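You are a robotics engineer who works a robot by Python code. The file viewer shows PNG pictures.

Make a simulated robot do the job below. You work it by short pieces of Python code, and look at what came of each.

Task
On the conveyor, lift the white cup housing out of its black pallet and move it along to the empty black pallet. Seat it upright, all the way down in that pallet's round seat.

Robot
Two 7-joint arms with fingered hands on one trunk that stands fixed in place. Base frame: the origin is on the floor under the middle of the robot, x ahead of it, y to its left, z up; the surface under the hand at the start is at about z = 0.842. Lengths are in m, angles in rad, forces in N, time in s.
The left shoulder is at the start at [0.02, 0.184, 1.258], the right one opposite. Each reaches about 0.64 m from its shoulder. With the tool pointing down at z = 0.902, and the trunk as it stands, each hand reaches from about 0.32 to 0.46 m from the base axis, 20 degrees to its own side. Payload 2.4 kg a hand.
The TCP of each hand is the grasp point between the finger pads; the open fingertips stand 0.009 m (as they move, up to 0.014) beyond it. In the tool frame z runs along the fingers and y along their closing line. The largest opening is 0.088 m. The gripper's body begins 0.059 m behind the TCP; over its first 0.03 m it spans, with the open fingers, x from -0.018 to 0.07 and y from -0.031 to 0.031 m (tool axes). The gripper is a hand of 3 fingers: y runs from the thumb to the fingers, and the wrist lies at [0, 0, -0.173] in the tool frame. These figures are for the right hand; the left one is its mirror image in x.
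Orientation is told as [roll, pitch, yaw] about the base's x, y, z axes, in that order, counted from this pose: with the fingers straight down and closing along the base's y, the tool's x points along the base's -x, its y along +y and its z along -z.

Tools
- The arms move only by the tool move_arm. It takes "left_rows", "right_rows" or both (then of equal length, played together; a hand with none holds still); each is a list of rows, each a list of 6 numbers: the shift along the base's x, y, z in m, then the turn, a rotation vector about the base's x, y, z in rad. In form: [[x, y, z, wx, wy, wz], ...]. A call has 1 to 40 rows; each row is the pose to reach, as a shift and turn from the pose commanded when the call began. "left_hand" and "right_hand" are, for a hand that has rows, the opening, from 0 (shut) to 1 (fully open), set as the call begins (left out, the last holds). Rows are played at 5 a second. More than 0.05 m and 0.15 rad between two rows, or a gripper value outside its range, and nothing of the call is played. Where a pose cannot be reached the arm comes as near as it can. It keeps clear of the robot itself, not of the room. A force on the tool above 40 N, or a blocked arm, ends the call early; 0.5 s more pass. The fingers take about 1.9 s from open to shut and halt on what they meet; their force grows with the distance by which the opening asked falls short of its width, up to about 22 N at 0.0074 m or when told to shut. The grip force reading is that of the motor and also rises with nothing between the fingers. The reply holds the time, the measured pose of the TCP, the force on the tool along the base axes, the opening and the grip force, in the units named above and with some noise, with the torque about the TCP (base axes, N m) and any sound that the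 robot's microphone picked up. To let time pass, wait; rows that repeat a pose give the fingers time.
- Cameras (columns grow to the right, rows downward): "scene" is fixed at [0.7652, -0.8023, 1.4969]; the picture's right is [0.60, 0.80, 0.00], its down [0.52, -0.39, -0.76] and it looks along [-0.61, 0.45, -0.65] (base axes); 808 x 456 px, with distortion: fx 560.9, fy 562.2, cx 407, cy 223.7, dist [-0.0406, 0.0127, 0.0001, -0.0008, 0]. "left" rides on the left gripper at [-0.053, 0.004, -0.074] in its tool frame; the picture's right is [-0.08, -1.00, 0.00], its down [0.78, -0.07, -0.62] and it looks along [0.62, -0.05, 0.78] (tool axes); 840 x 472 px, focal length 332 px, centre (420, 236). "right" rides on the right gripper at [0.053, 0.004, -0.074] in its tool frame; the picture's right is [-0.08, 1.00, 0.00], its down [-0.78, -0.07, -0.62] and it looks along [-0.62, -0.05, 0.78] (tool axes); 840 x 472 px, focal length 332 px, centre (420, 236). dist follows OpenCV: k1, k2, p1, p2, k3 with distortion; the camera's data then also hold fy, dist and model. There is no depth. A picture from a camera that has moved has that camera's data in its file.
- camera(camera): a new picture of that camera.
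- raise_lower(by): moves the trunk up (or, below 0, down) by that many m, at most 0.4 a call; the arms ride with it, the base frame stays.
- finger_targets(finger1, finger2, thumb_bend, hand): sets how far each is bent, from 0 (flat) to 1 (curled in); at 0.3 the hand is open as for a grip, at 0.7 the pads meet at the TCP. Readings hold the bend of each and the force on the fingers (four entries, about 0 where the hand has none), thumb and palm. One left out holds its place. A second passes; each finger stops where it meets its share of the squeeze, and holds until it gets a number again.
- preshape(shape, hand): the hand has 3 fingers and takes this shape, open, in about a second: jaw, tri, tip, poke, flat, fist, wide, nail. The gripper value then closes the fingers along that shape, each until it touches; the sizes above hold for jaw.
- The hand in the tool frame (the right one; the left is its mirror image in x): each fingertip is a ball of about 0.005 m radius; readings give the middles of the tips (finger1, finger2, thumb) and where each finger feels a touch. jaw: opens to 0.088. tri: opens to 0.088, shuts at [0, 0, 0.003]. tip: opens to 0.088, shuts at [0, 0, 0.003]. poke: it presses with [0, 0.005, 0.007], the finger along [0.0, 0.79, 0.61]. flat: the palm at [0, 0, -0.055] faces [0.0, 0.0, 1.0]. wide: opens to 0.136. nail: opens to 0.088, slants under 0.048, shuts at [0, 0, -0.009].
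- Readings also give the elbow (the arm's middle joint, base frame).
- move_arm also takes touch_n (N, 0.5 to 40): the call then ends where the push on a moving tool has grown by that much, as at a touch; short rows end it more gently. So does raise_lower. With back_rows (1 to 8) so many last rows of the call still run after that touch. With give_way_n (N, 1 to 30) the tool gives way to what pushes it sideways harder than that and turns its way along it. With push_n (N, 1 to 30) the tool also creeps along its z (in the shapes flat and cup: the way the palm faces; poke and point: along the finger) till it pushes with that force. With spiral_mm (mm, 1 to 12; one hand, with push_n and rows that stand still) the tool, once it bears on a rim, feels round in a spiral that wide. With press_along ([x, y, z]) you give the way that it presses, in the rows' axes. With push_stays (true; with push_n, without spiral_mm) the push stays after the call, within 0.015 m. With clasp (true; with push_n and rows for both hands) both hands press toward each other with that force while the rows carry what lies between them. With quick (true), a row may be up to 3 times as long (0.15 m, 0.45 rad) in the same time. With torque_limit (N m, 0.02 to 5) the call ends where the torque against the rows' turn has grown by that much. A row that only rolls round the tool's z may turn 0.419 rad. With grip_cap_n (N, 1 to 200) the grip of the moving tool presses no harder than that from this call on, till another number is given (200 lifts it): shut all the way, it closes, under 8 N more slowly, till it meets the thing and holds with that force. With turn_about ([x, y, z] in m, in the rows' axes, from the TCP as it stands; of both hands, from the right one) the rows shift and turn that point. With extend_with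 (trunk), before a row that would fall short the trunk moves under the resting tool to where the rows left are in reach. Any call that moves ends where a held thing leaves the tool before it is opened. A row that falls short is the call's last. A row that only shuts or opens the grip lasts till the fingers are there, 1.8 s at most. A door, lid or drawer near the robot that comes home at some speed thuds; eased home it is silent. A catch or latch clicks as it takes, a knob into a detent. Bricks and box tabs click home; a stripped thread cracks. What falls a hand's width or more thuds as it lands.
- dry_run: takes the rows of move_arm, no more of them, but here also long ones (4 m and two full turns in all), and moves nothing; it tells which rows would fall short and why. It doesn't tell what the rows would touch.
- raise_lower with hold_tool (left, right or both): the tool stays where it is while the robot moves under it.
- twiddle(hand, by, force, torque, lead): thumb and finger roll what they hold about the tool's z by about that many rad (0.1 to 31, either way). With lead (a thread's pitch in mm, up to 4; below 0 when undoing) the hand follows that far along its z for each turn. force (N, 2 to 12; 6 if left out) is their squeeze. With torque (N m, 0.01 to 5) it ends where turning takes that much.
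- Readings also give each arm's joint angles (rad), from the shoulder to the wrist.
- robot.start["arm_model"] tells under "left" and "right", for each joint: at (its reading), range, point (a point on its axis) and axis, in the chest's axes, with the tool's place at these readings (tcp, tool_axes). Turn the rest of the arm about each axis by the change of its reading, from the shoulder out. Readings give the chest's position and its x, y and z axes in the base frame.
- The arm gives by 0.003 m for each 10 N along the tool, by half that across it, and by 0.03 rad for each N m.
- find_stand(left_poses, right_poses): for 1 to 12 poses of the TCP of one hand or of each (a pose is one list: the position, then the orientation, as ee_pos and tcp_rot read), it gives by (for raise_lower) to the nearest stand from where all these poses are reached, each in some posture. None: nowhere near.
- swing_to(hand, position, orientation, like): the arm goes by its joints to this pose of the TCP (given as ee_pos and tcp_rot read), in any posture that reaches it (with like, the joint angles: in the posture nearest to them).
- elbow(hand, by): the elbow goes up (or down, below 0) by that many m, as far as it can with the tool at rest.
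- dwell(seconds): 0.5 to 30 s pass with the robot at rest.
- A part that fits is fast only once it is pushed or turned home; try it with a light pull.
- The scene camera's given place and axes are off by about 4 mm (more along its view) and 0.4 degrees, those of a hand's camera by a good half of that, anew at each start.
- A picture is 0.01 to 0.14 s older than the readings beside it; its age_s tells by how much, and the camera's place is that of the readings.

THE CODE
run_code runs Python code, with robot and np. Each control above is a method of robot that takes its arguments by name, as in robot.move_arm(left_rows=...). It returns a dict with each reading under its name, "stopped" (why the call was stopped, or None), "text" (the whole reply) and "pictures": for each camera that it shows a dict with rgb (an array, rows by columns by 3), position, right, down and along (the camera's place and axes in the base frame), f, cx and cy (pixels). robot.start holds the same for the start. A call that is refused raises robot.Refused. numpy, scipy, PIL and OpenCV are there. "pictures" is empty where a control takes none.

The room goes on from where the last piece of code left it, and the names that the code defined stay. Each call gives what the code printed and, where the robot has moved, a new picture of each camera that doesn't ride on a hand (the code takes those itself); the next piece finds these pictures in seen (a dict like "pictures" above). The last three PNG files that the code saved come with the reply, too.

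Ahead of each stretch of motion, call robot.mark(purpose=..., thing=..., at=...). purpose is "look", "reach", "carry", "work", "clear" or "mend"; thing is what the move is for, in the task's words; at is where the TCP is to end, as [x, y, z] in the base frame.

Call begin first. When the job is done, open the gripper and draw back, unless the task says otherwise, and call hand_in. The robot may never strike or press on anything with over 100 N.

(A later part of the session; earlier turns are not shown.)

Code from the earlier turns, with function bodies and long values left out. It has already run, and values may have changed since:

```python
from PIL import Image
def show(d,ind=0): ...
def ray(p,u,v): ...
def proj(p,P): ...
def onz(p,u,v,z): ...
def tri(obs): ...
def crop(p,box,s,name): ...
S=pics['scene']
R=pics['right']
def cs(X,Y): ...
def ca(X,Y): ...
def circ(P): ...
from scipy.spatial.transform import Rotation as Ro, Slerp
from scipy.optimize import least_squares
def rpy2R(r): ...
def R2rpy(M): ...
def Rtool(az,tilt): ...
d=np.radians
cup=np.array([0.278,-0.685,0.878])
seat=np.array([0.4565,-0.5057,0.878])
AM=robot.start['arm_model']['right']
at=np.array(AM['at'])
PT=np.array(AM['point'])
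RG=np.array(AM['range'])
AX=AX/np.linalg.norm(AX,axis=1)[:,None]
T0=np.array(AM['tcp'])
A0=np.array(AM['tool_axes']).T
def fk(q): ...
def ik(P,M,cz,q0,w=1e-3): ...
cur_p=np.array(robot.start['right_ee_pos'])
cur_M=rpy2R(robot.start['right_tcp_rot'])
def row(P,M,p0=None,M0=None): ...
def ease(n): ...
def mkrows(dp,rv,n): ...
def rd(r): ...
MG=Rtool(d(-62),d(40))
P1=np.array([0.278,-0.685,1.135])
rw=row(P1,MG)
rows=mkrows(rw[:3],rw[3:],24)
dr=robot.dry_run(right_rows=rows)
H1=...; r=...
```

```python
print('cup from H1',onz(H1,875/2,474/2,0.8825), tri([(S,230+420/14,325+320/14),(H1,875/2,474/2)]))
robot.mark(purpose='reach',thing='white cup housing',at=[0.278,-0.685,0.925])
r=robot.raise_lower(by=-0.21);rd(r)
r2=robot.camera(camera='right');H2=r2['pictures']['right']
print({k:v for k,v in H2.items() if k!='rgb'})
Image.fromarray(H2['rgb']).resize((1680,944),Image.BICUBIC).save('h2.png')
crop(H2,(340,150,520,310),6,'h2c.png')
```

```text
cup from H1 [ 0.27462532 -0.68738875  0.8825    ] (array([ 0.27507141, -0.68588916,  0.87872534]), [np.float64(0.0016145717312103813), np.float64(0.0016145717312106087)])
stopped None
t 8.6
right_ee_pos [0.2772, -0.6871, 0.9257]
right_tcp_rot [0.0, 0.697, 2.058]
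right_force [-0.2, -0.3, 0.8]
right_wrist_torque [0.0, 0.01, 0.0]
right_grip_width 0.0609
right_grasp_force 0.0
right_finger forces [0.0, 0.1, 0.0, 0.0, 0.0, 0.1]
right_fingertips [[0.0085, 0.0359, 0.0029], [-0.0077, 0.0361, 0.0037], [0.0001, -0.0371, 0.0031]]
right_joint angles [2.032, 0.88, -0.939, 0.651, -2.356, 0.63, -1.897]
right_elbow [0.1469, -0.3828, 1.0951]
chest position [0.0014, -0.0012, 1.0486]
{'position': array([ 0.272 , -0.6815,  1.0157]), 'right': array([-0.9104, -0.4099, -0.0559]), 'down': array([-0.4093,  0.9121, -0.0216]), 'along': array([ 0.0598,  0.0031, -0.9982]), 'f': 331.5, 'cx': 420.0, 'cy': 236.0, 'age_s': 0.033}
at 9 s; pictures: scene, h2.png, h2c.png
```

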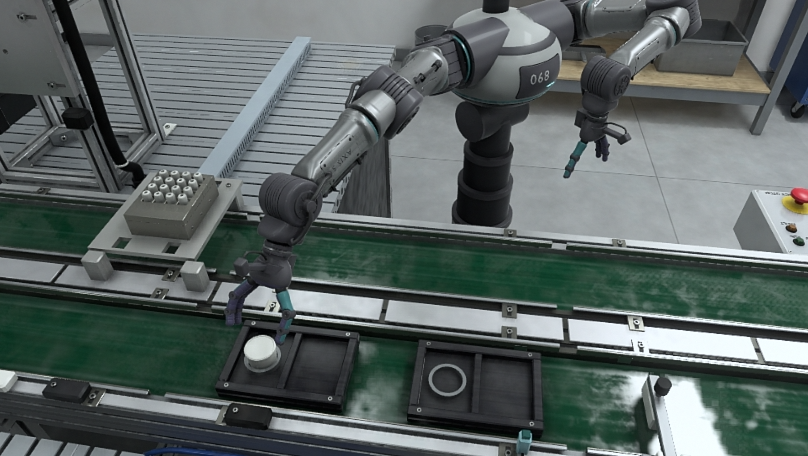

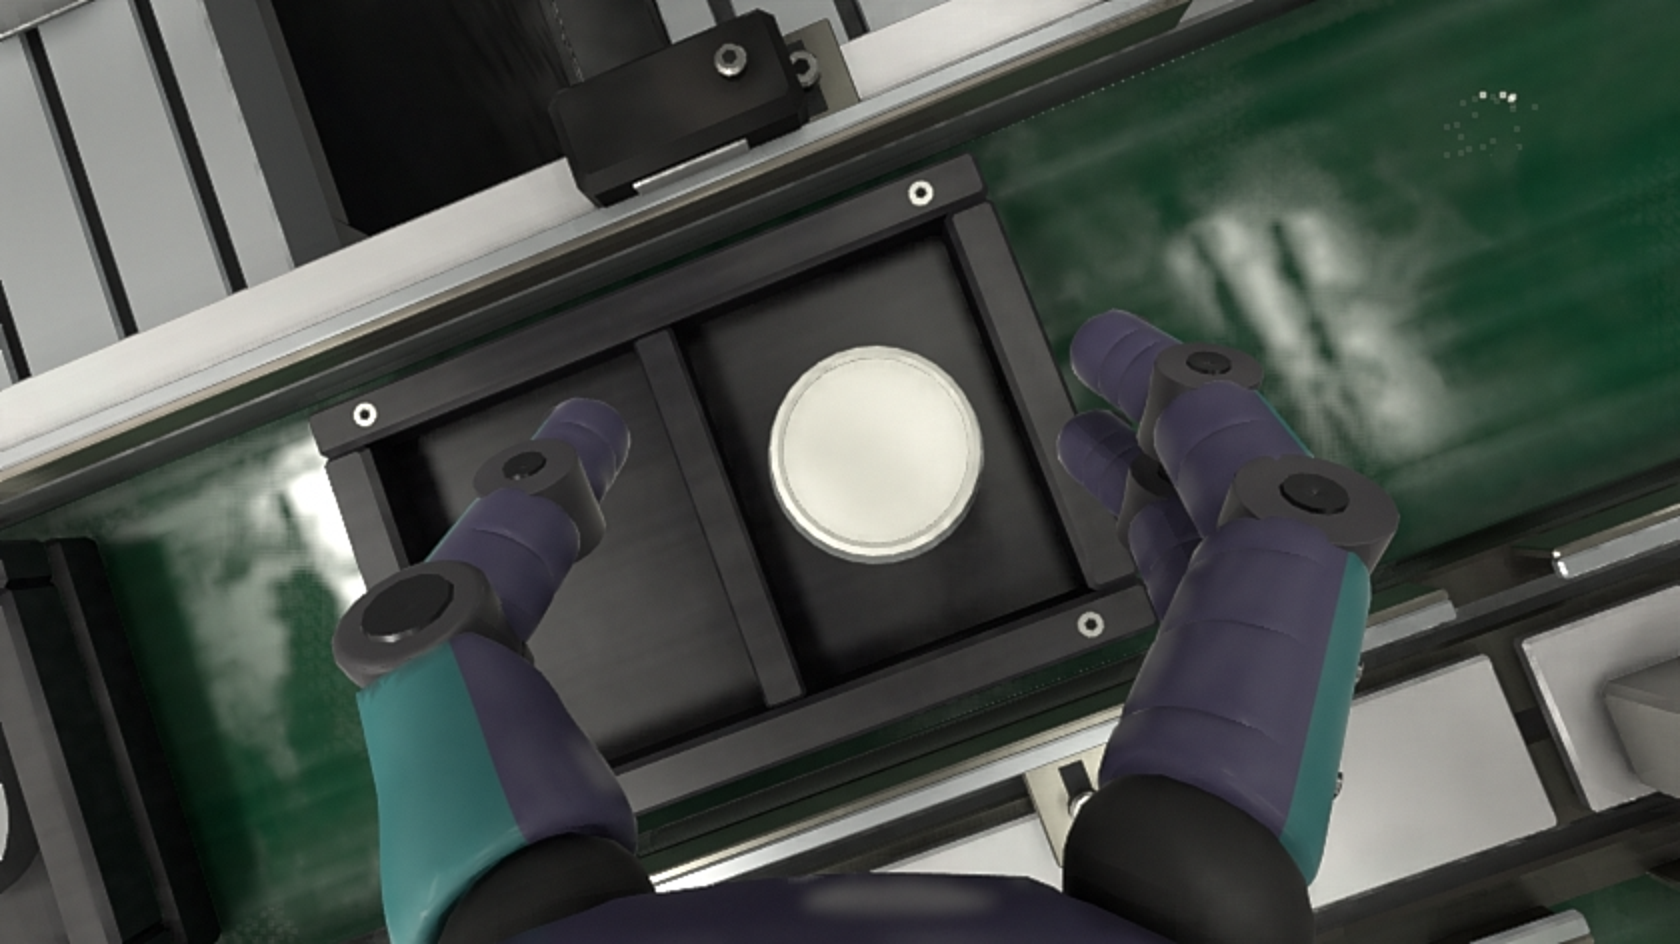

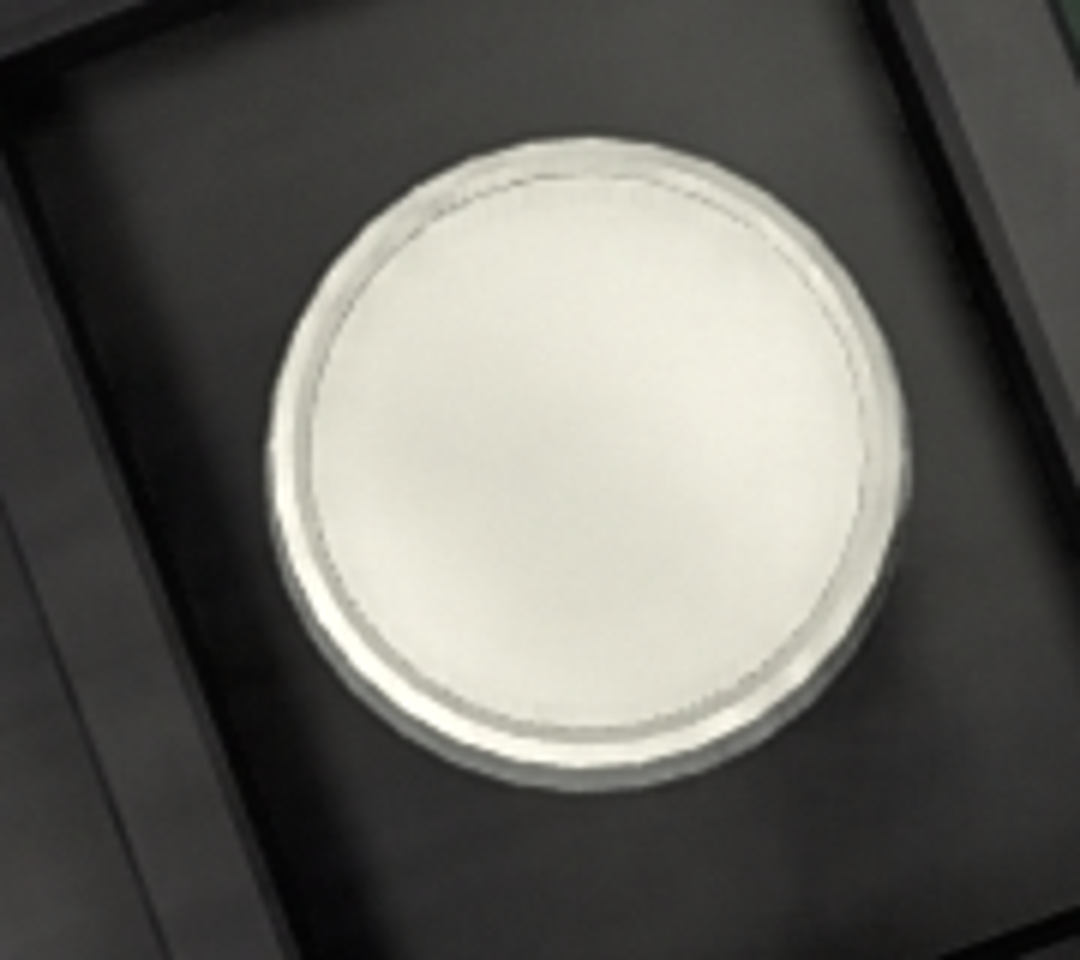

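```python
def edgefit(p,c,rmin,rmax,sign=-1,angs=None):
    g=p['rgb'].astype(float).mean(2);out=[]
    from scipy.ndimage import map_coordinates,gaussian_filter1d
    rs=np.arange(rmin,rmax,0.1)
    for a in (np.linspace(0,2*np.pi,72,endpoint=False) if angs is None else angs):
        u=c[0]+rs*np.cos(a);v=c[1]+rs*np.sin(a)
        pr=map_coordinates(g,[v-.5,u-.5],order=3,mode='nearest')
        gr=np.gradient(gaussian_filter1d(pr,4))*sign;i=np.argmax(gr);out.append((u[i],v[i]))
    return np.array(out)
def spot(p,u,v,r):
    g=p['rgb'].astype(float).mean(2)
    for _ in range(5):
        yy,xx=np.mgrid[int(v)-r-2:int(v)+r+3,int(u)-r-2:int(u)+r+3]
        m=np.hypot(xx+.5-u,yy+.5-v)<r;w=g[yy,xx];w=np.clip(w-np.percentile(w[m],35),0,None)*m
        u=((xx+.5)*w).sum()/w.sum();v=((yy+.5)*w).sum()/w.sum()
    return u,v
obs={
'p1NW':[(S,*spot(S,*cs(254,132),4)),(R,*ca(141,52)),(H1,*spot(H1,482,272.5,5)),(H2,*spot(H2,545.5,312,9))],
'p1NE':[(S,*spot(S,*cs(632,177),4)),(R,*ca(680,351)),(H1,*spot(H1,361,317.5,5))],
'p1SE':[(S,*spot(S,*cs(560,434),4)),(R,*ca(462,559)),(H1,*spot(H1,328.5,228.5,5)),(H2,*spot(H2,182.5,207,9))],
'p1SW':[(S,*spot(S,*cs(145,379),4)),(H1,*spot(H1,447.3,182.5,5)),(H2,*spot(H2,460.5,96,9))],
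'p2NE':[(S,*spot(S,*cs(1360,259),4)),(R,*ca(1401,746)),(H1,*spot(H1,150.5,396.3,5))],
'p2SE':[(S,*spot(S,*cs(1367,535),4)),(R,*ca(1162,891)),(H1,*spot(H1,121.5,309,5))],
'p2NW':[(S,*spot(S,*cs(955,214),4)),(R,*ca(1040,546))],
'p2SW':[(S,*spot(S,*cs(917,480),4)),(R,*ca(808,723))],
'box':[(S,*spot(S,*cs(181,479),4)),(H1,408.3,157),(H2,365.5,29.5)],
}
for k,o in obs.items():
    X,e=tri(o);print(k,X.round(4),np.round(e,4),[np.round(x[1:],1).tolist() for x in o])
def dd(p,a,b,z): return np.linalg.norm(onz(p,*a,z)-onz(p,*b,z))
for z in [0.86,0.862,0.864,0.866,0.868]:
    print(z,[round(dd(h,obs['p1NW'][i][1:],obs['p1SE'][i][1:],z),4) for h,i in ((S,0),(R,1),(H1,2),(H2,3))])
e2=edgefit(H2,(438,225.3),49,55);e1=edgefit(H1,(437.5,237),17,22)
for z in [0.878,0.88,0.882,0.884,0.886]:
    print(z,circ([onz(H2,*x,z) for x in e2]),circ([onz(H1,*x,z) for x in e1]))
# fingertips projected
def tooltips(r): 
    return np.array(r['right_ee_pos'])+np.array(r['right_fingertips'])@rpy2R(r['right_tcp_rot']).T
print(proj(H2,tooltips(r2))*2, tooltips(r2))
S2=seen['scene'];print(proj(S2,tooltips(r2)))
crop(S2,(205,280,325,400),9,'s2.png')
```

```text
p1NW [ 0.2165 -0.6718  0.8642] [0.0027 0.0008 0.0013 0.0012] [[253.6, 323.2], [273.5, 228.7], [482.2, 272.6], [545.4, 312.4]]
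p1NE [ 0.3158 -0.5728  0.8652] [0.0012 0.0008 0.001 ] [[347.5, 334.2], [363.3, 278.5], [361.1, 317.9]]
p1SE [ 0.3896 -0.6464  0.8651] [0.002  0.0008 0.0011 0.0007] [[330.1, 398.5], [327.0, 313.2], [328.3, 228.6], [182.6, 207.4]]
p1SW [ 0.2903 -0.7453  0.8642] [0.0027 0.0015 0.0015] [[226.3, 384.9], [447.4, 182.6], [460.5, 96.8]]
p2NE [ 0.4958 -0.3927  0.8664] [0.0004 0.0004 0.0004] [[529.9, 354.7], [483.5, 344.3], [150.5, 396.6]]
p2SE [ 0.5694 -0.4661  0.8664] [0.0007 0.0004 0.0006] [[531.7, 423.9], [443.7, 368.5], [121.3, 309.0]]
p2NW [ 0.3976 -0.4914  0.8654] [0.0006 0.0006] [[428.5, 343.4], [423.3, 311.0]]
p2SW [ 0.4711 -0.5648  0.8662] [0.0009 0.0009] [[419.1, 409.9], [384.7, 340.5]]
box [ 0.3388 -0.7516  0.8751] [0.0027 0.0014 0.0014] [[235.5, 409.8], [408.3, 157.0], [365.5, 29.5]]
0.86 [np.float64(0.1743), np.float64(0.178), np.float64(0.1775), np.float64(0.1812)]
0.862 [np.float64(0.1738), np.float64(0.177), np.float64(0.1765), np.float64(0.1789)]
0.864 [np.float64(0.1732), np.float64(0.176), np.float64(0.1755), np.float64(0.1766)]
0.866 [np.float64(0.1727), np.float64(0.1749), np.float64(0.1746), np.float64(0.1742)]
0.868 [np.float64(0.1721), np.float64(0.1739), np.float64(0.1736), np.float64(0.1719)]
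0.878 (array([ 0.2755, -0.6881]), np.float64(0.0218), np.float64(7e-05)) (array([ 0.2744, -0.6871]), np.float64(0.0212), np.float64(0.00025))
0.88 (array([ 0.2754, -0.688 ]), np.float64(0.0215), np.float64(7e-05)) (array([ 0.2744, -0.6871]), np.float64(0.0211), np.float64(0.00024))
0.882 (array([ 0.2754, -0.6879]), np.float64(0.0212), np.float64(7e-05)) (array([ 0.2744, -0.687 ]), np.float64(0.021), np.float64(0.00024))
0.884 (array([ 0.2753, -0.6878]), np.float64(0.0208), np.float64(7e-05)) (array([ 0.2744, -0.687 ]), np.float64(0.0208), np.float64(0.00024))
0.886 (array([ 0.2753, -0.6877]), np.float64(0.0205), np.float64(7e-05)) (array([ 0.2744, -0.687 ]), np.float64(0.0207), np.float64(0.00024))
Traceback (most recent call last):
  File "code9", line 40, in <module>
    print(proj(H2,tooltips(r2))*2, tooltips(r2))
                  ~~~~~~~~^^^^
  File "code9", line 39, in tooltips
    return np.array(r['right_ee_pos'])+np.array(r['right_fingertips'])@rpy2R(r['right_tcp_rot']).T
                    ~^^^^^^^^^^^^^^^^
KeyError: 'right_ee_pos'
at 9 s; pictures: none, as the robot has not moved
```

```python
tt=tooltips(r)
print(proj(H2,tt)*2, tt)
S2=seen['scene'];print(proj(S2,tt))
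from PIL import ImageDraw
def overlay(p,box,s,name,pts=(),polys=()):
    im=Image.fromarray(p['rgb']).crop(box);im=im.resize((im.width*s,im.height*s),Image.BICUBIC);D=ImageDraw.Draw(im)
    for P in pts:
        u,v=(proj(p,P)[0]-box[:2])*s;D.ellipse((u-3,v-3,u+3,v+3),fill=(255,0,0))
    for PL in polys:
        uv=(proj(p,PL)-box[:2])*s;D.line([tuple(x) for x in uv],fill=(255,255,0),width=1)
    im.save(name)
def ring(c,rad): 
    a=np.linspace(0,2*np.pi,73);return np.array(c)+rad*np.c_[np.cos(a),np.sin(a),0*a]
def ball(p,c,rad):
    dv=c-p['position'];dv/=np.linalg.norm(dv);u=np.cross(dv,p['down']);u/=np.linalg.norm(u);v=np.cross(dv,u)
    a=np.linspace(0,2*np.pi,73);return c+rad*(np.outer(np.cos(a),u)+np.outer(np.sin(a),v))
overlay(H2,(240,130,620,300),4,'o1.png',tt,[ball(H2,c,0.005) for c in tt])
overlay(S2,(205,280,325,400),9,'o2.png',tt,[ball(S2,c,0.005) for c in tt]+[ring([0.2753,-0.6878,0.884],0.0208),ring([0.2753,-0.6878,0.862],0.025)])
```

```text
[[1133.05426843  346.9296243 ]
 [1111.30573214  444.59448424]
 [ 598.84026093  437.76441099]] [[ 0.24939987 -0.711311    0.92893269]
 [ 0.24364826 -0.70088204  0.91792016]
 [ 0.31095075 -0.67155755  0.9233872 ]]
[[225.52260621 321.00171253]
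 [232.95366083 319.98010632]
 [275.39617389 339.76787377]]
at 9 s; pictures: o1.png, o2.png
```

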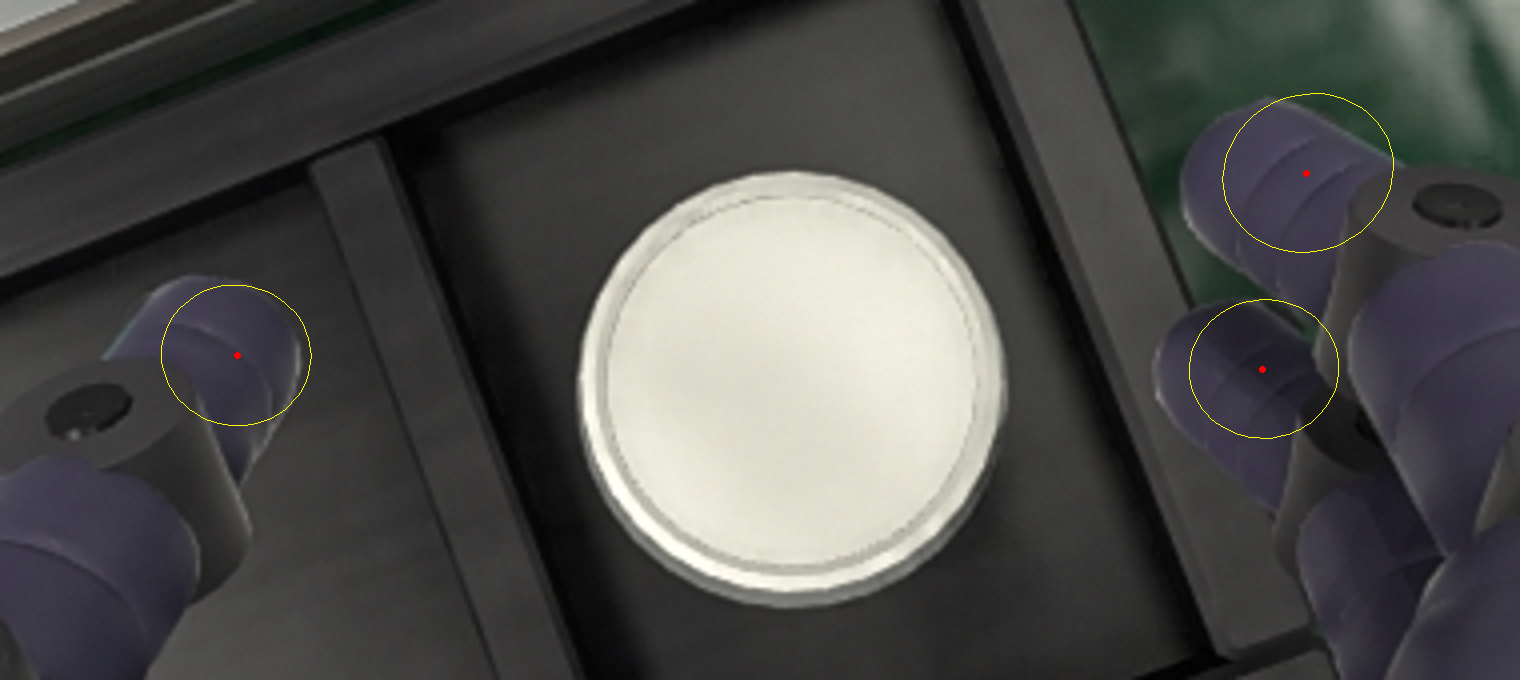

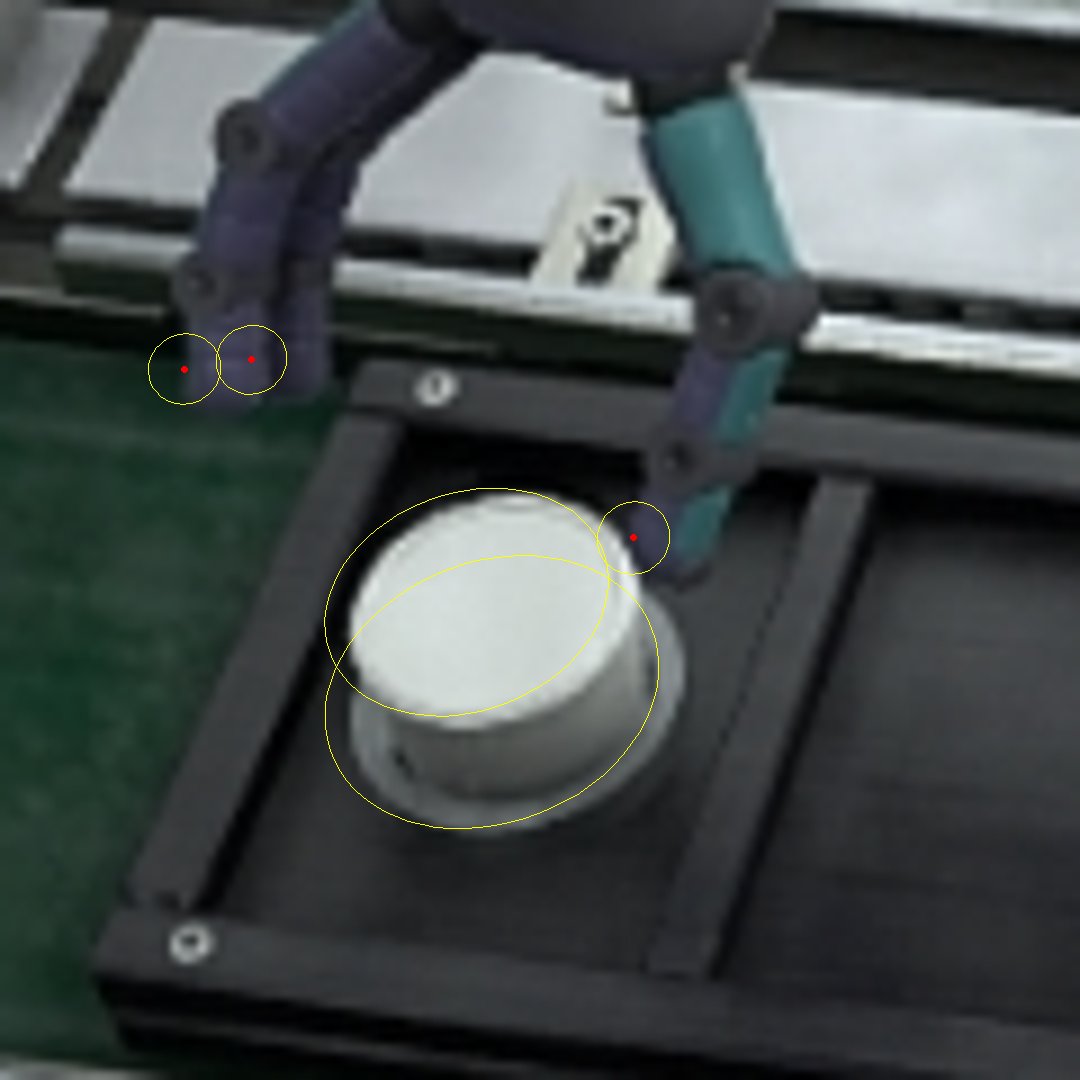

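```python
def adj(p,v):
    B=np.c_[p['right'],p['down'],p['along']];q=dict(p)
    q['position']=np.array(p['position'])+B@v[:3];B2=B@Ro.from_rotvec(v[3:]).as_matrix()
    q['right'],q['down'],q['along']=B2.T;return q
eS_top=edgefit(S,(260,347.9),10,19.5,angs=np.radians(np.arange(0,360,10)))
def ellfit(p,c,a,b,th,sign,w=2.2):
    from scipy.ndimage import map_coordinates,gaussian_filter1d
    g=p['rgb'].astype(float).mean(2);out=[]
    for t in np.linspace(0,2*np.pi,48,endpoint=False):
        e=Ro.from_euler('z',th).as_matrix()[:2,:2]@[a*np.cos(t),b*np.sin(t)];n=e/np.linalg.norm(e)
        s=np.arange(-w,w,0.05);uv=np.array(c)+e+np.outer(s,n)
        pr=map_coordinates(g,[uv[:,1]-.5,uv[:,0]-.5],order=3);i=np.argmax(np.gradient(gaussian_filter1d(pr,6))*sign);out.append(uv[i])
    return np.array(out)
def fitproj(p,c,rad,sign,w=2.0,angs=None):
    from scipy.ndimage import map_coordinates,gaussian_filter1d
    g=p['rgb'].astype(float).mean(2);out=[];c0=proj(p,c)[0]
    a=np.linspace(0,2*np.pi,48,endpoint=False) if angs is None else angs
    for e in proj(p,np.array(c)+rad*np.c_[np.cos(a),np.sin(a),0*a]):
        n=(e-c0)/np.linalg.norm(e-c0);s=np.arange(-w,w,0.05);uv=e+np.outer(s,n)
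        pr=map_coordinates(g,[uv[:,1]-.5,uv[:,0]-.5],order=3);i=np.argmax(np.gradient(gaussian_filter1d(pr,6))*sign);out.append(uv[i])
    return np.array(out)
circs={
 'top':[(S,fitproj(S,[0.278,-0.6849,0.8825],0.0213,-1)),(H1,e1),(H2,e2)],
 'r2o':[(S,fitproj(S,[0.4566,-0.5056,0.862],0.025,-1)),(R,fitproj(R,[0.4569,-0.5063,0.8617],0.025,-1,1.5))],
 'r2i':[(S,fitproj(S,[0.4566,-0.5056,0.862],0.02,1)),(R,fitproj(R,[0.4569,-0.5063,0.8617],0.02,1,1.5))],
 'r1o':[(S,fitproj(S,[0.2782,-0.685,0.862],0.025,-1,angs=np.radians(np.arange(-110,70,8))))],
}
tipobs=[(H2,tt[0],(240+(1306-38)/4,130+(173+6)/4),3),(H2,tt[1],(240+(1262-34)/4,130+(369+5)/4),3),(H2,tt[2],(240+(237-14)/4,130+(355-6)/4),3),
 (S2,tt[0],(205+222/9,280+378/9),.6),(S2,tt[1],(205+293/9,280+364/9),.6),(S2,tt[2],(205+672/9,280+545/9),.6)]
def BA(obs,circs,tipobs):
    names=list(obs);X0=[tri(obs[k])[0] for k in names]
    hp=[]
    for o in list(obs.values())+list(circs.values()):
        for x in o:
            if 'dist' not in x[0] and not any(x[0] is h for h in hp): hp.append(x[0])
    x0=np.r_[np.zeros(12),[0.275,-0.688,0.884,0.021, 0.275,-0.688, 0.455,-0.507, 0.862,0.025,0.02],np.zeros(6*len(hp)),np.ravel(X0)]
    n0=23+6*len(hp)
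    def cam(p,x):
        if 'dist' in p: return adj(p,x[:6])
        i=[p is h for h in hp].index(True);return adj(p,x[6:12]+x[23+6*i:29+6*i])
    def f(x):
        res=[x[:6]/[.003,.003,.005,.005,.005,.005],x[6:12]/[.002,.002,.003,.003,.003,.003],x[23:n0]/np.tile([.0004]*3+[.001]*3,len(hp))]
        for j,k in enumerate(names):
            for p,u,v in obs[k]: res.append((proj(cam(p,x),x[n0+3*j:n0+3+3*j])[0]-[u,v])/0.35)
        zz=[x[n0+3*j+2] for j,k in enumerate(names) if k[0]=='p'];res.append((np.array(zz)-np.mean(zz))/0.0003)
        C={'top':(x[12:15],x[15]),'r1o':(np.r_[x[16:18],x[20]],x[21]),'r2o':(np.r_[x[18:20],x[20]],x[21]),'r2i':(np.r_[x[18:20],x[20]],x[22])}
        res.append((x[12:14]-x[16:18])/0.0005)
        for k,l in circs.items():
            c,rad=C[k]
            for p,E in l:
                q=cam(p,x);P=np.array([onz(q,*e,c[2]) for e in E[::2]]);px=np.linalg.norm(c-q['position'])/q['f']
                res.append((np.linalg.norm(P[:,:2]-c[:2],axis=1)-rad)/px/0.8)
        for p,P,uv,s in tipobs: res.append((proj(cam(p,x),P)[0]-uv)/s)
        return np.concatenate(res)
    s=least_squares(f,x0,x_scale=1e-3,loss='soft_l1');x=s.x
    print('cost',s.cost,len(s.fun));print('scene',x[:6].round(4),'hand',x[6:12].round(4))
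    print('top',x[12:16].round(4),'r1',x[16:18].round(4),'r2',x[18:20].round(4),'z,ro,ri',x[20:23].round(4))
    for j,k in enumerate(names): print(k,x[n0+3*j:n0+3+3*j].round(4))
    return x
xb=BA(obs,circs,tipobs)
Hc=adj(H2,xb[6:12])
for nm,(X,Y) in {'frame inner a':(945,220),'frame inner b':(1092,586),'div a':(670,328),'div b':(802,693)}.items():
    P=onz(Hc,X/2,Y/2,0.8645);print(nm,P.round(4),((P[:2]-xb[12:14])@[.7071,.7071]).round(4))
```

```text
cost 16.721127314968488 310
scene [-0.0013 -0.0014 -0.0083  0.0012 -0.0011  0.003 ] hand [ 0.0008  0.     -0.001   0.002  -0.0009 -0.0006]
top [ 0.2743 -0.6885  0.883   0.0211] r1 [ 0.2743 -0.6885] r2 [ 0.4556 -0.5076] z,ro,ri [0.8624 0.0252 0.0203]
p1NW [ 0.2152 -0.6735  0.8659]
p1NE [ 0.3145 -0.5744  0.866 ]
p1SE [ 0.3886 -0.6479  0.866 ]
p1SW [ 0.2892 -0.7473  0.8659]
p2NE [ 0.4955 -0.3932  0.8661]
p2SE [ 0.5695 -0.467   0.866 ]
p2NW [ 0.3959 -0.4925  0.8659]
p2SW [ 0.47   -0.5664  0.866 ]
box [ 0.3378 -0.7538  0.8762]
frame inner a [ 0.2824 -0.7443  0.8645] -0.0337
frame inner b [ 0.2185 -0.6814  0.8645] -0.0345
div a [ 0.3309 -0.696   0.8645] 0.0348
div b [ 0.2677 -0.6318  0.8645] 0.0354
at 9 s; pictures: none, as the robot has not moved
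```

```python
G=np.array([0.2733,-0.6867,0.877])
dp=G-np.array(r['right_ee_pos']);print(dp)
n=9;s=ease(n)
rows=[[float(dp[0]*min(1,2*k)),float(dp[1]*min(1,2*k)),float(dp[2]*k),0,0,0] for k in s]
robot.mark(purpose='reach',thing='white cup housing',at=G.tolist())
r=robot.move_arm(right_rows=rows,right_hand=0.6,touch_n=4);rd(r)
r3=r;H3=robot.camera(camera='right')['pictures']['right'];S3=robot.camera(camera='scene')['pictures']['scene']
tt3=tooltips(r);print(tt3)
overlay(adj(H3,xb[6:12]),(240,90,620,330),4,'o1.png',tt3,[ring([0.2743,-0.6885,0.883],0.0211)])
overlay(adj(S3,xb[:6]),(205,280,325,400),9,'o2.png',tt3)
```

```text
[-0.0039  0.0004 -0.0487]
stopped None
t 11.1
right_ee_pos [0.2724, -0.6853, 0.8767]
right_tcp_rot [-0.001, 0.697, 2.058]
right_force [-0.3, 0.2, 0.0]
right_wrist_torque [0.0, -0.02, 0.0]
right_grip_width 0.0523
right_grasp_force 0.1
right_finger forces [0.1, 0.1, 0.0, 0.0, 0.0, 0.1]
right_fingertips [[0.0077, 0.0307, 0.0042], [-0.0078, 0.0311, 0.0048], [0.0002, -0.0317, 0.0028]]
right_joint angles [1.887, 0.925, -0.789, 0.66, -2.3, 0.522, -1.969]
right_elbow [0.1483, -0.3858, 1.0719]
chest position [0.0015, -0.0012, 1.0486]
[[ 0.24931128 -0.70728738  0.87839881]
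 [ 0.24357476 -0.69731284  0.86798867]
 [ 0.30131774 -0.6721639   0.87470573]]
at 11 s; pictures: scene, o1.png, o2.png
```

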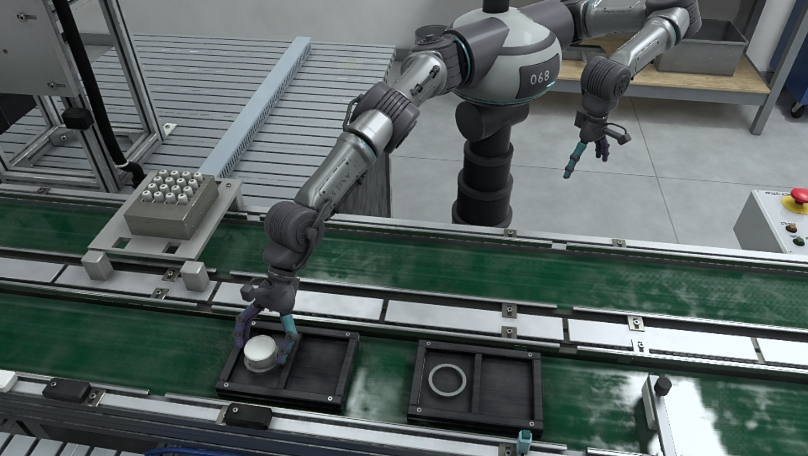

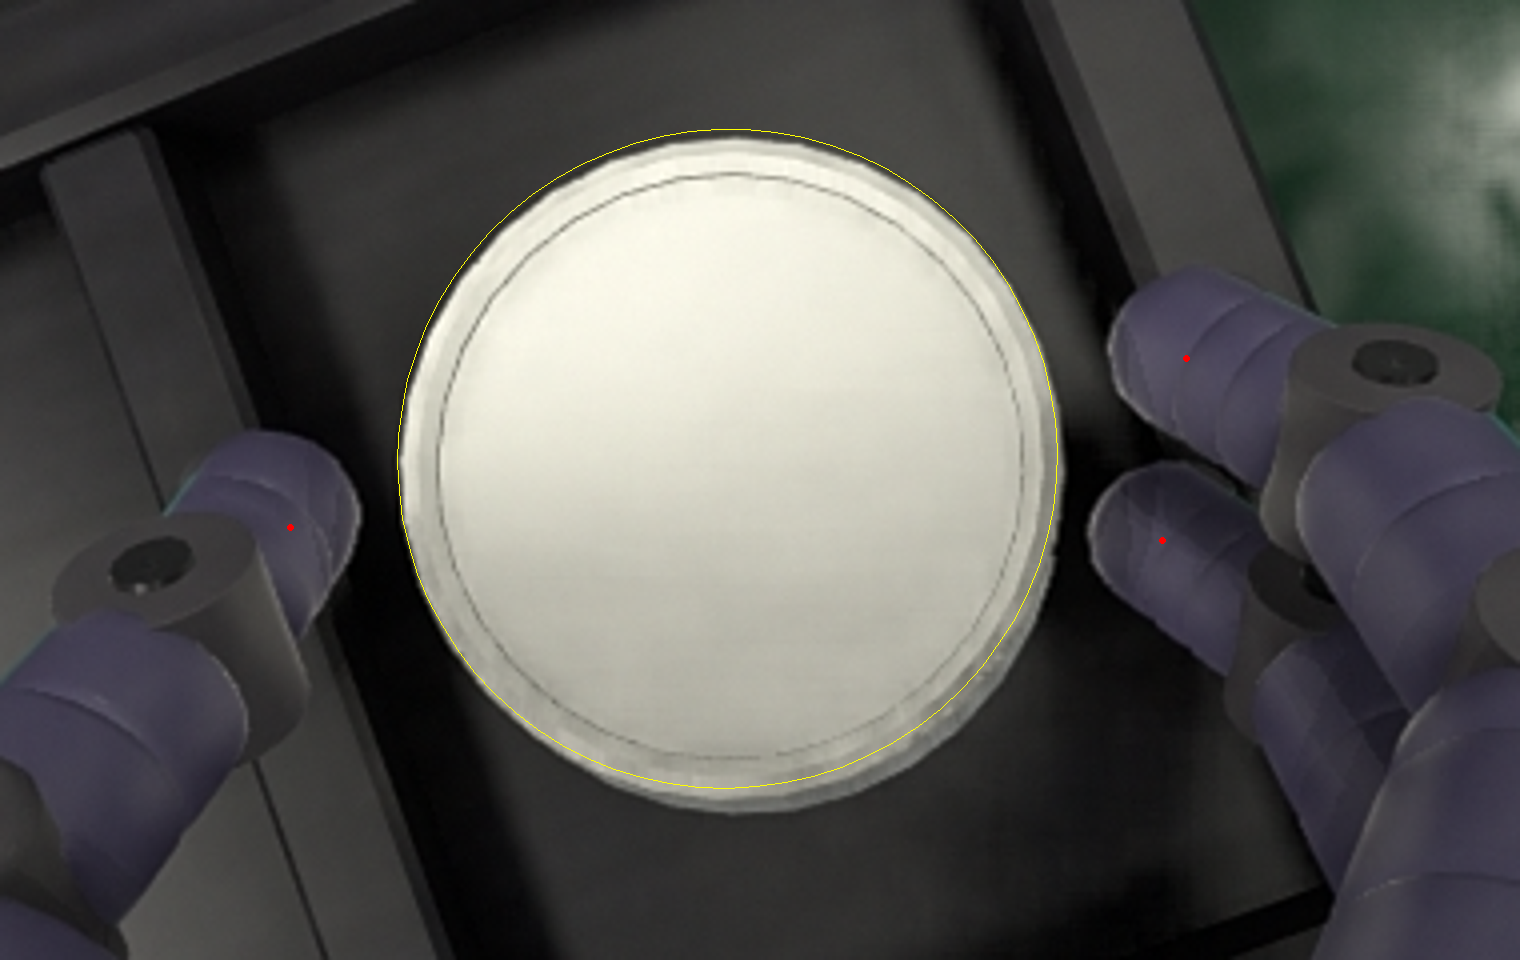

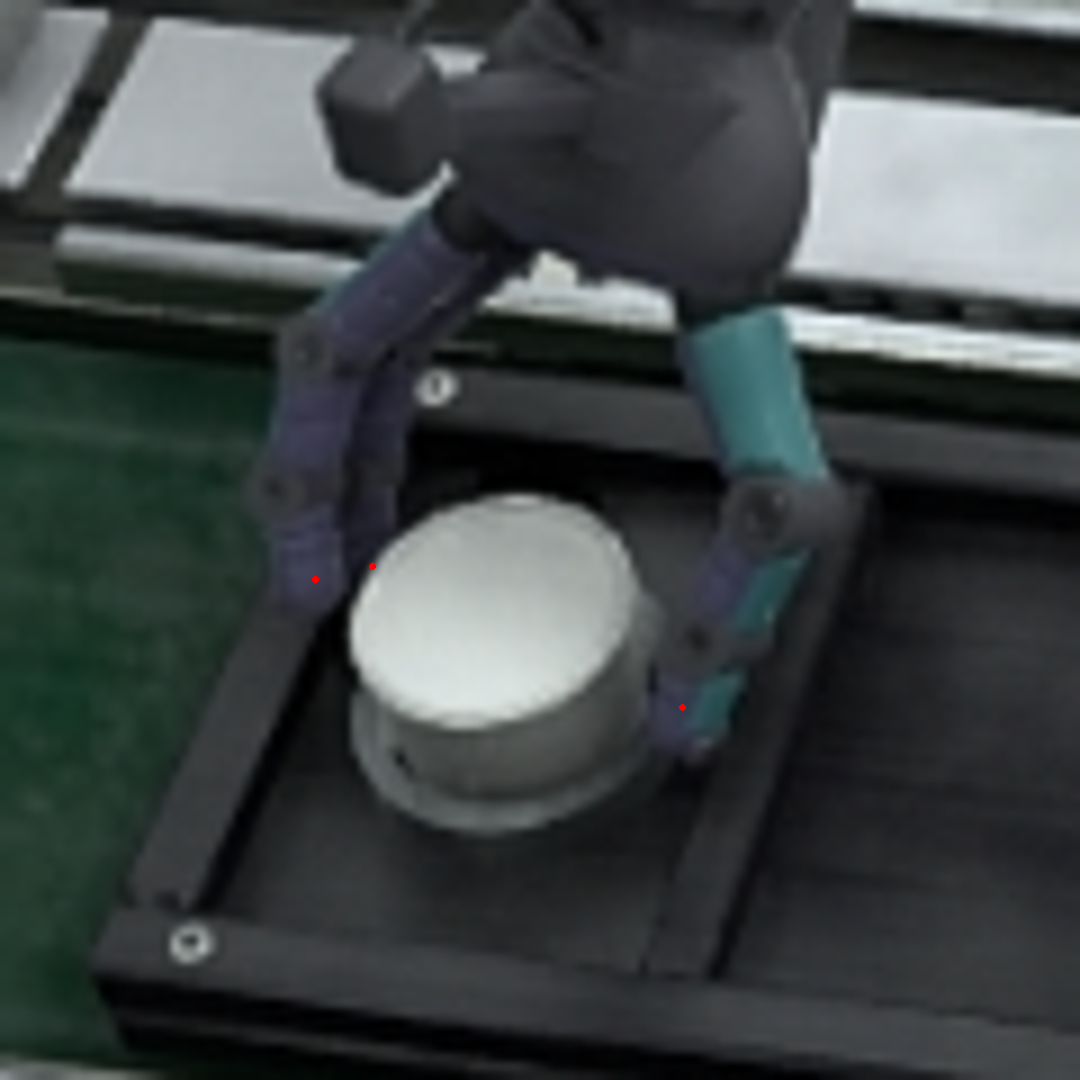

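```python
robot.mark(purpose='reach',thing='white cup housing',at=[0.2727,-0.6858,0.8777])
r=robot.move_arm(right_rows=[[0.0002,-0.0004,0.0012,0,0,0]]*4,right_hand=0.0,grip_cap_n=12);rd(r)
r4=r;H4=robot.camera(camera='right')['pictures']['right'];S4=robot.camera(camera='scene')['pictures']['scene']
tt4=tooltips(r);print(tt4);print(r['text'])
overlay(adj(H4,xb[6:12]),(240,90,620,330),4,'o1.png',tt4,[ring([0.2743,-0.6885,0.883],0.0211)])
overlay(adj(S4,xb[:6]),(205,280,325,400),9,'o2.png',tt4)
```

```text
stopped None
t 12.4
right_ee_pos [0.2721, -0.6863, 0.878]
right_tcp_rot [-0.001, 0.697, 2.058]
right_force [-0.2, -0.5, 0.6]
right_wrist_torque [0.0, 0.02, 0.03]
right_grip_width 0.0342
right_grasp_force 11.5
right_finger forces [0.9, 0.9, 0.0, 0.0, 1.8, 0.0]
right_fingertips [[0.0083, 0.0226, 0.0039], [-0.0082, 0.0208, 0.0044], [0.0006, -0.0242, 0.0029]]
right_joint angles [1.885, 0.925, -0.792, 0.656, -2.302, 0.525, -1.963]
right_elbow [0.147, -0.3878, 1.0731]
chest position [0.0014, -0.0012, 1.0486]
[[ 0.25629133 -0.70472723  0.8803202 ]
 [ 0.25210906 -0.69298726  0.86934651]
 [ 0.29456639 -0.67700703  0.87618007]]
t: 12.4
left_ee_pos: [0.2744, -0.0267, 0.9053]
left_tcp_rot: [0.001, -0.001, 0.002]
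left_force: [0.5, 0.1, 0.8]
left_mean force: [0.24, -0.04, 0.14]
left_wrist_torque: [0.03, 0.01, -0.01]
left_grip_width: 0.0879
left_grasp_force: 0.1
left_shape: jaw
left_bend: [0.3, 0.3, 0.3]
left_finger forces: [0.0, 0.0, 0.0, 0.0, 0.1, 0.0]
left_fingertips: [[-0.008, 0.0486, 0.0037], [0.0081, 0.0491, 0.0032], [-0.0004, -0.0492, 0.0022]]
left_joint angles: [1.962, 0.117, 1.285, 1.775, 1.918, 1.276, -0.021]
left_elbow: [0.2431, 0.1857, 1.1373]
right_ee_pos: [0.2721, -0.6863, 0.878]
right_tcp_rot: [-0.001, 0.697, 2.058]
right_force: [-0.2, -0.5, 0.6]
right_mean force: [0.2, 0.19, 0.09]
right_wrist_torque: [0.0, 0.02, 0.03]
right_grip_width: 0.0342
right_grasp_force: 11.5
right_shape: jaw
right_bend: [0.55, 0.55, 0.54]
right_finger forces: [0.9, 0.9, 0.0, 0.0, 1.8, 0.0]
right_fingertips: [[0.0083, 0.0226, 0.0039], [-0.0082, 0.0208, 0.0044], [0.0006, -0.0242, 0.0029]]
right_touch: [[0.0079, 0.018, 0.0022], [-0.0069, 0.0168, 0.0057], [0.0008, -0.0203, 0.0024]]
right_joint angles: [1.885, 0.925, -0.792, 0.656, -2.302, 0.525, -1.963]
right_elbow: [0.147, -0.3878, 1.0731]
right joints allow a turn about the tool's z of: [5.061, -1.222]
trunk travel left (down, up): [-0.262, 0.568]
chest position: [0.0014, -0.0012, 1.0486]
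chest axes: [[1.0, 0.0, -0.0002], [0.0, 1.0, 0.0002], [0.0002, -0.0002, 1.0]]
at 12 s; pictures: scene, o1.png, o2.png
```

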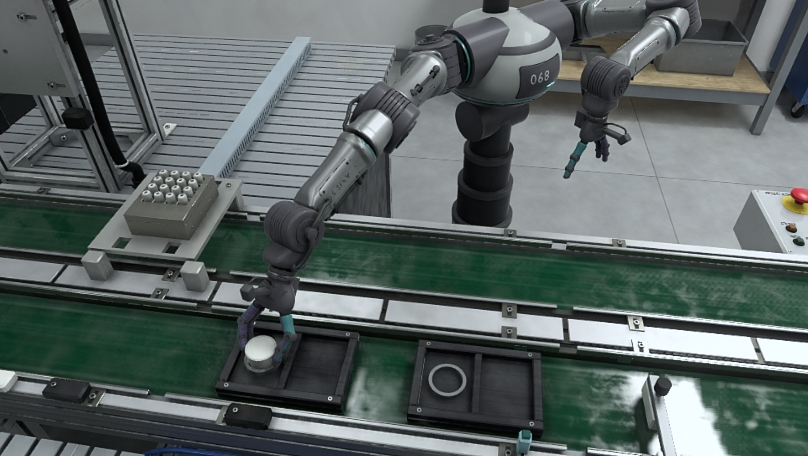

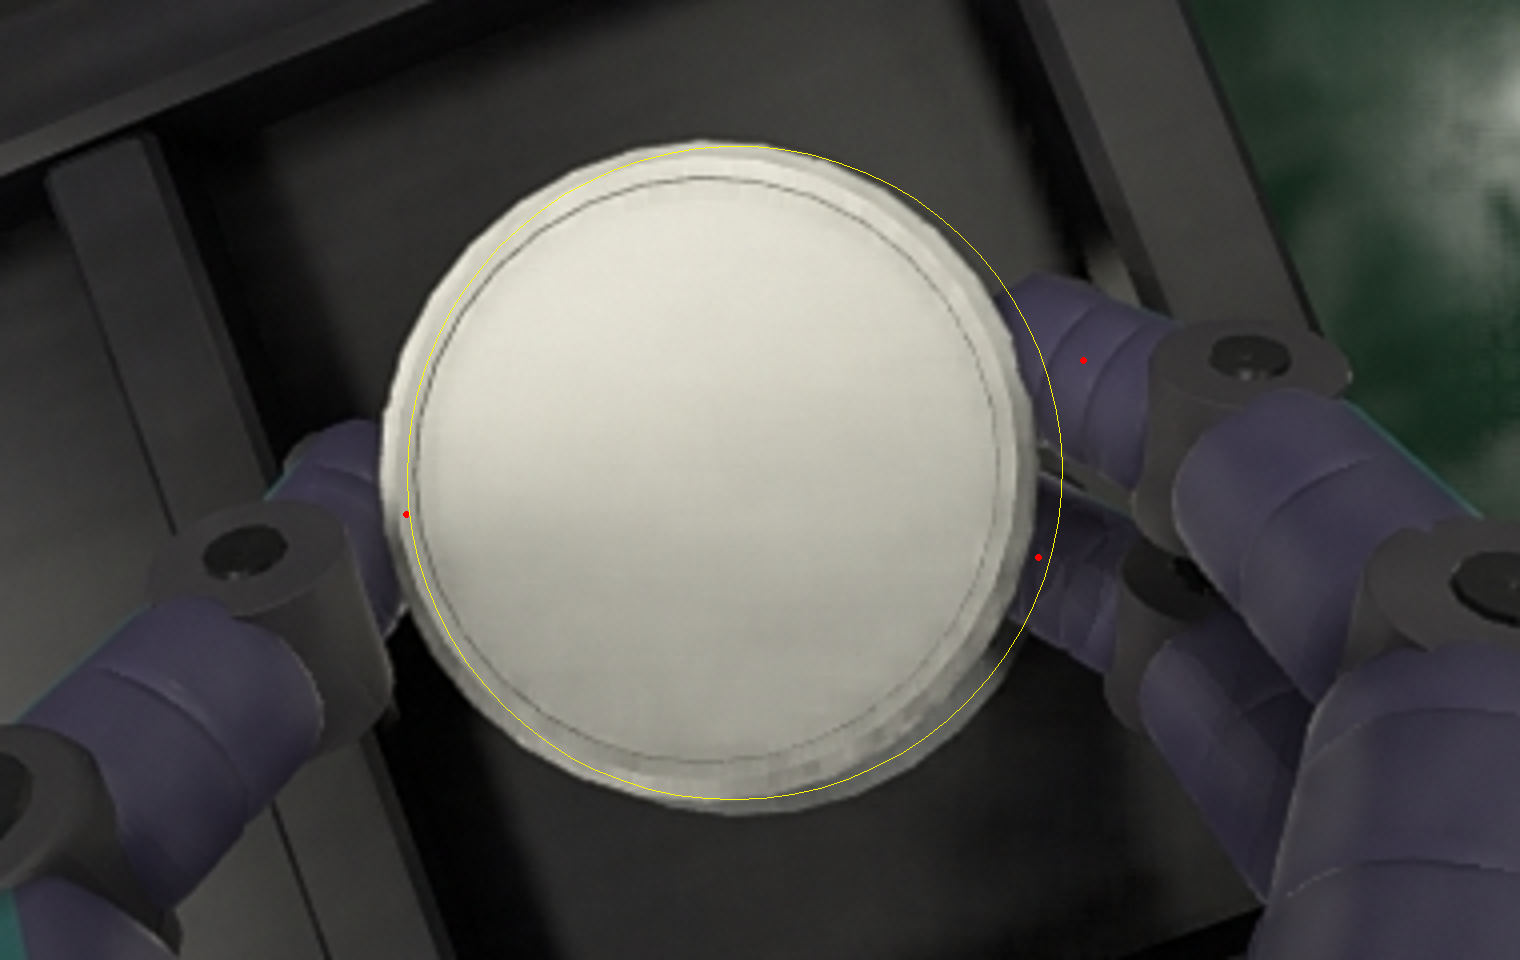

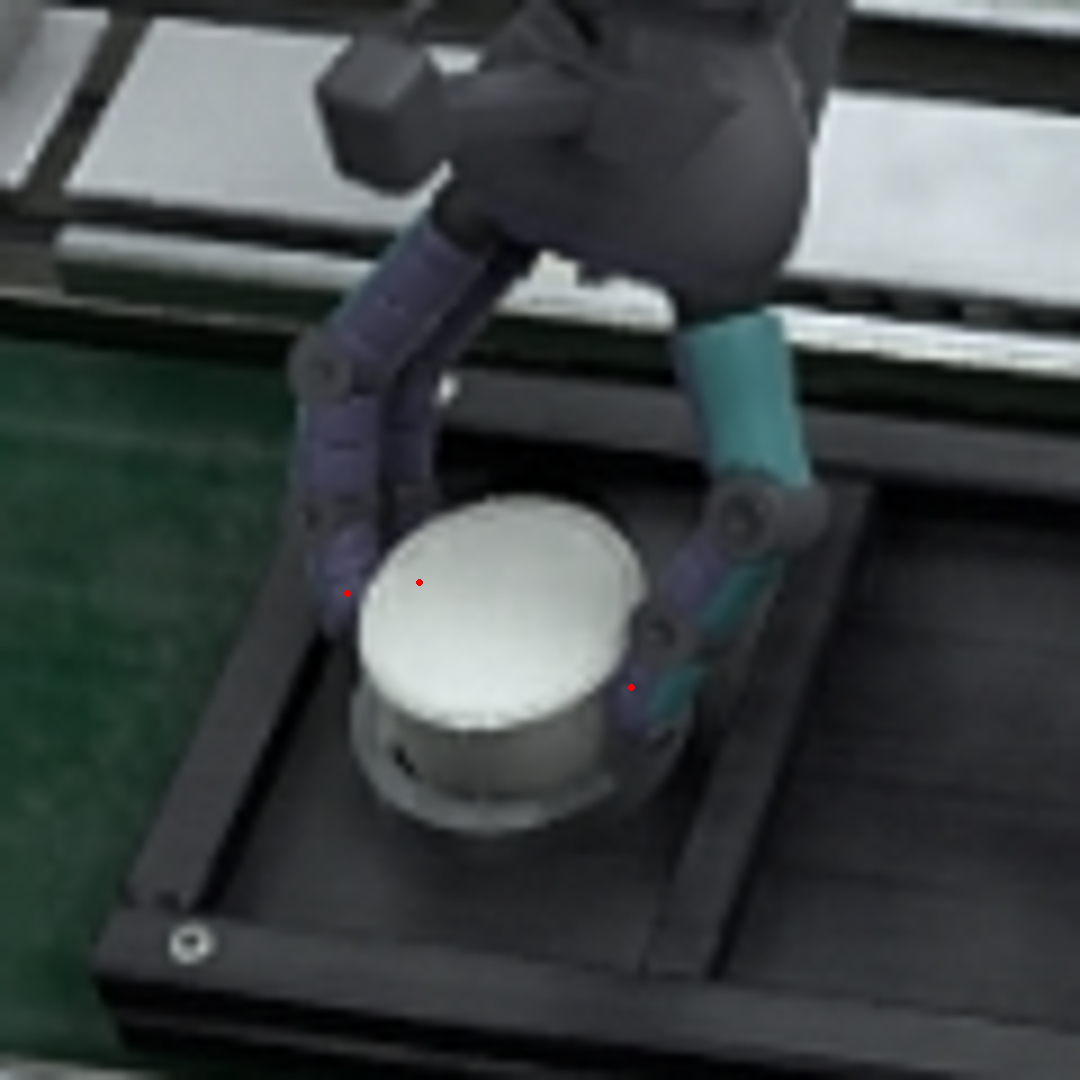

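```python
robot.mark(purpose='carry',thing='white cup housing',at=[0.272,-0.686,0.918])
r=robot.move_arm(right_rows=mkrows([0,0,0.04],[0,0,0],6));rd(r);print(r.get('right_touch'))
r5=r;H5=robot.camera(camera='right')['pictures']['right'];S5=robot.camera(camera='scene')['pictures']['scene']
tt5=tooltips(r);print(tt5)
overlay(adj(H5,xb[6:12]),(240,90,620,330),4,'o1.png',tt5,[ring([0.2743,-0.6885,0.923],0.0211)])
overlay(adj(S5,xb[:6]),(205,280,325,400),9,'o2.png',tt5)
```

```text
stopped None
t 13.9
right_ee_pos [0.2736, -0.6861, 0.9173]
right_tcp_rot [0.0, 0.693, 2.057]
right_force [-0.1, 0.5, -0.5]
right_wrist_torque [0.03, 0.0, -0.02]
right_grip_width 0.0332
right_grasp_force 8.7
right_finger forces [4.0, 4.6, 0.1, 0.1, 8.3, 0.0]
right_fingertips [[0.0087, 0.0207, 0.0028], [-0.0076, 0.0194, 0.0028], [0.0004, -0.0243, 0.0019]]
right_joint angles [2.026, 0.88, -0.932, 0.684, -2.325, 0.602, -1.937]
right_elbow [0.149, -0.3803, 1.093]
chest position [0.0015, -0.0012, 1.0486]
[[0.007, 0.0184, 0.0018], [-0.0074, 0.0163, 0.0036], [-0.0009, -0.0194, 0.0007]]
[[ 0.25926225 -0.70327157  0.92070385]
 [ 0.25455194 -0.69157723  0.91029062]
 [ 0.29579493 -0.67609049  0.91609381]]
at 14 s; pictures: scene, o1.png, o2.png
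```

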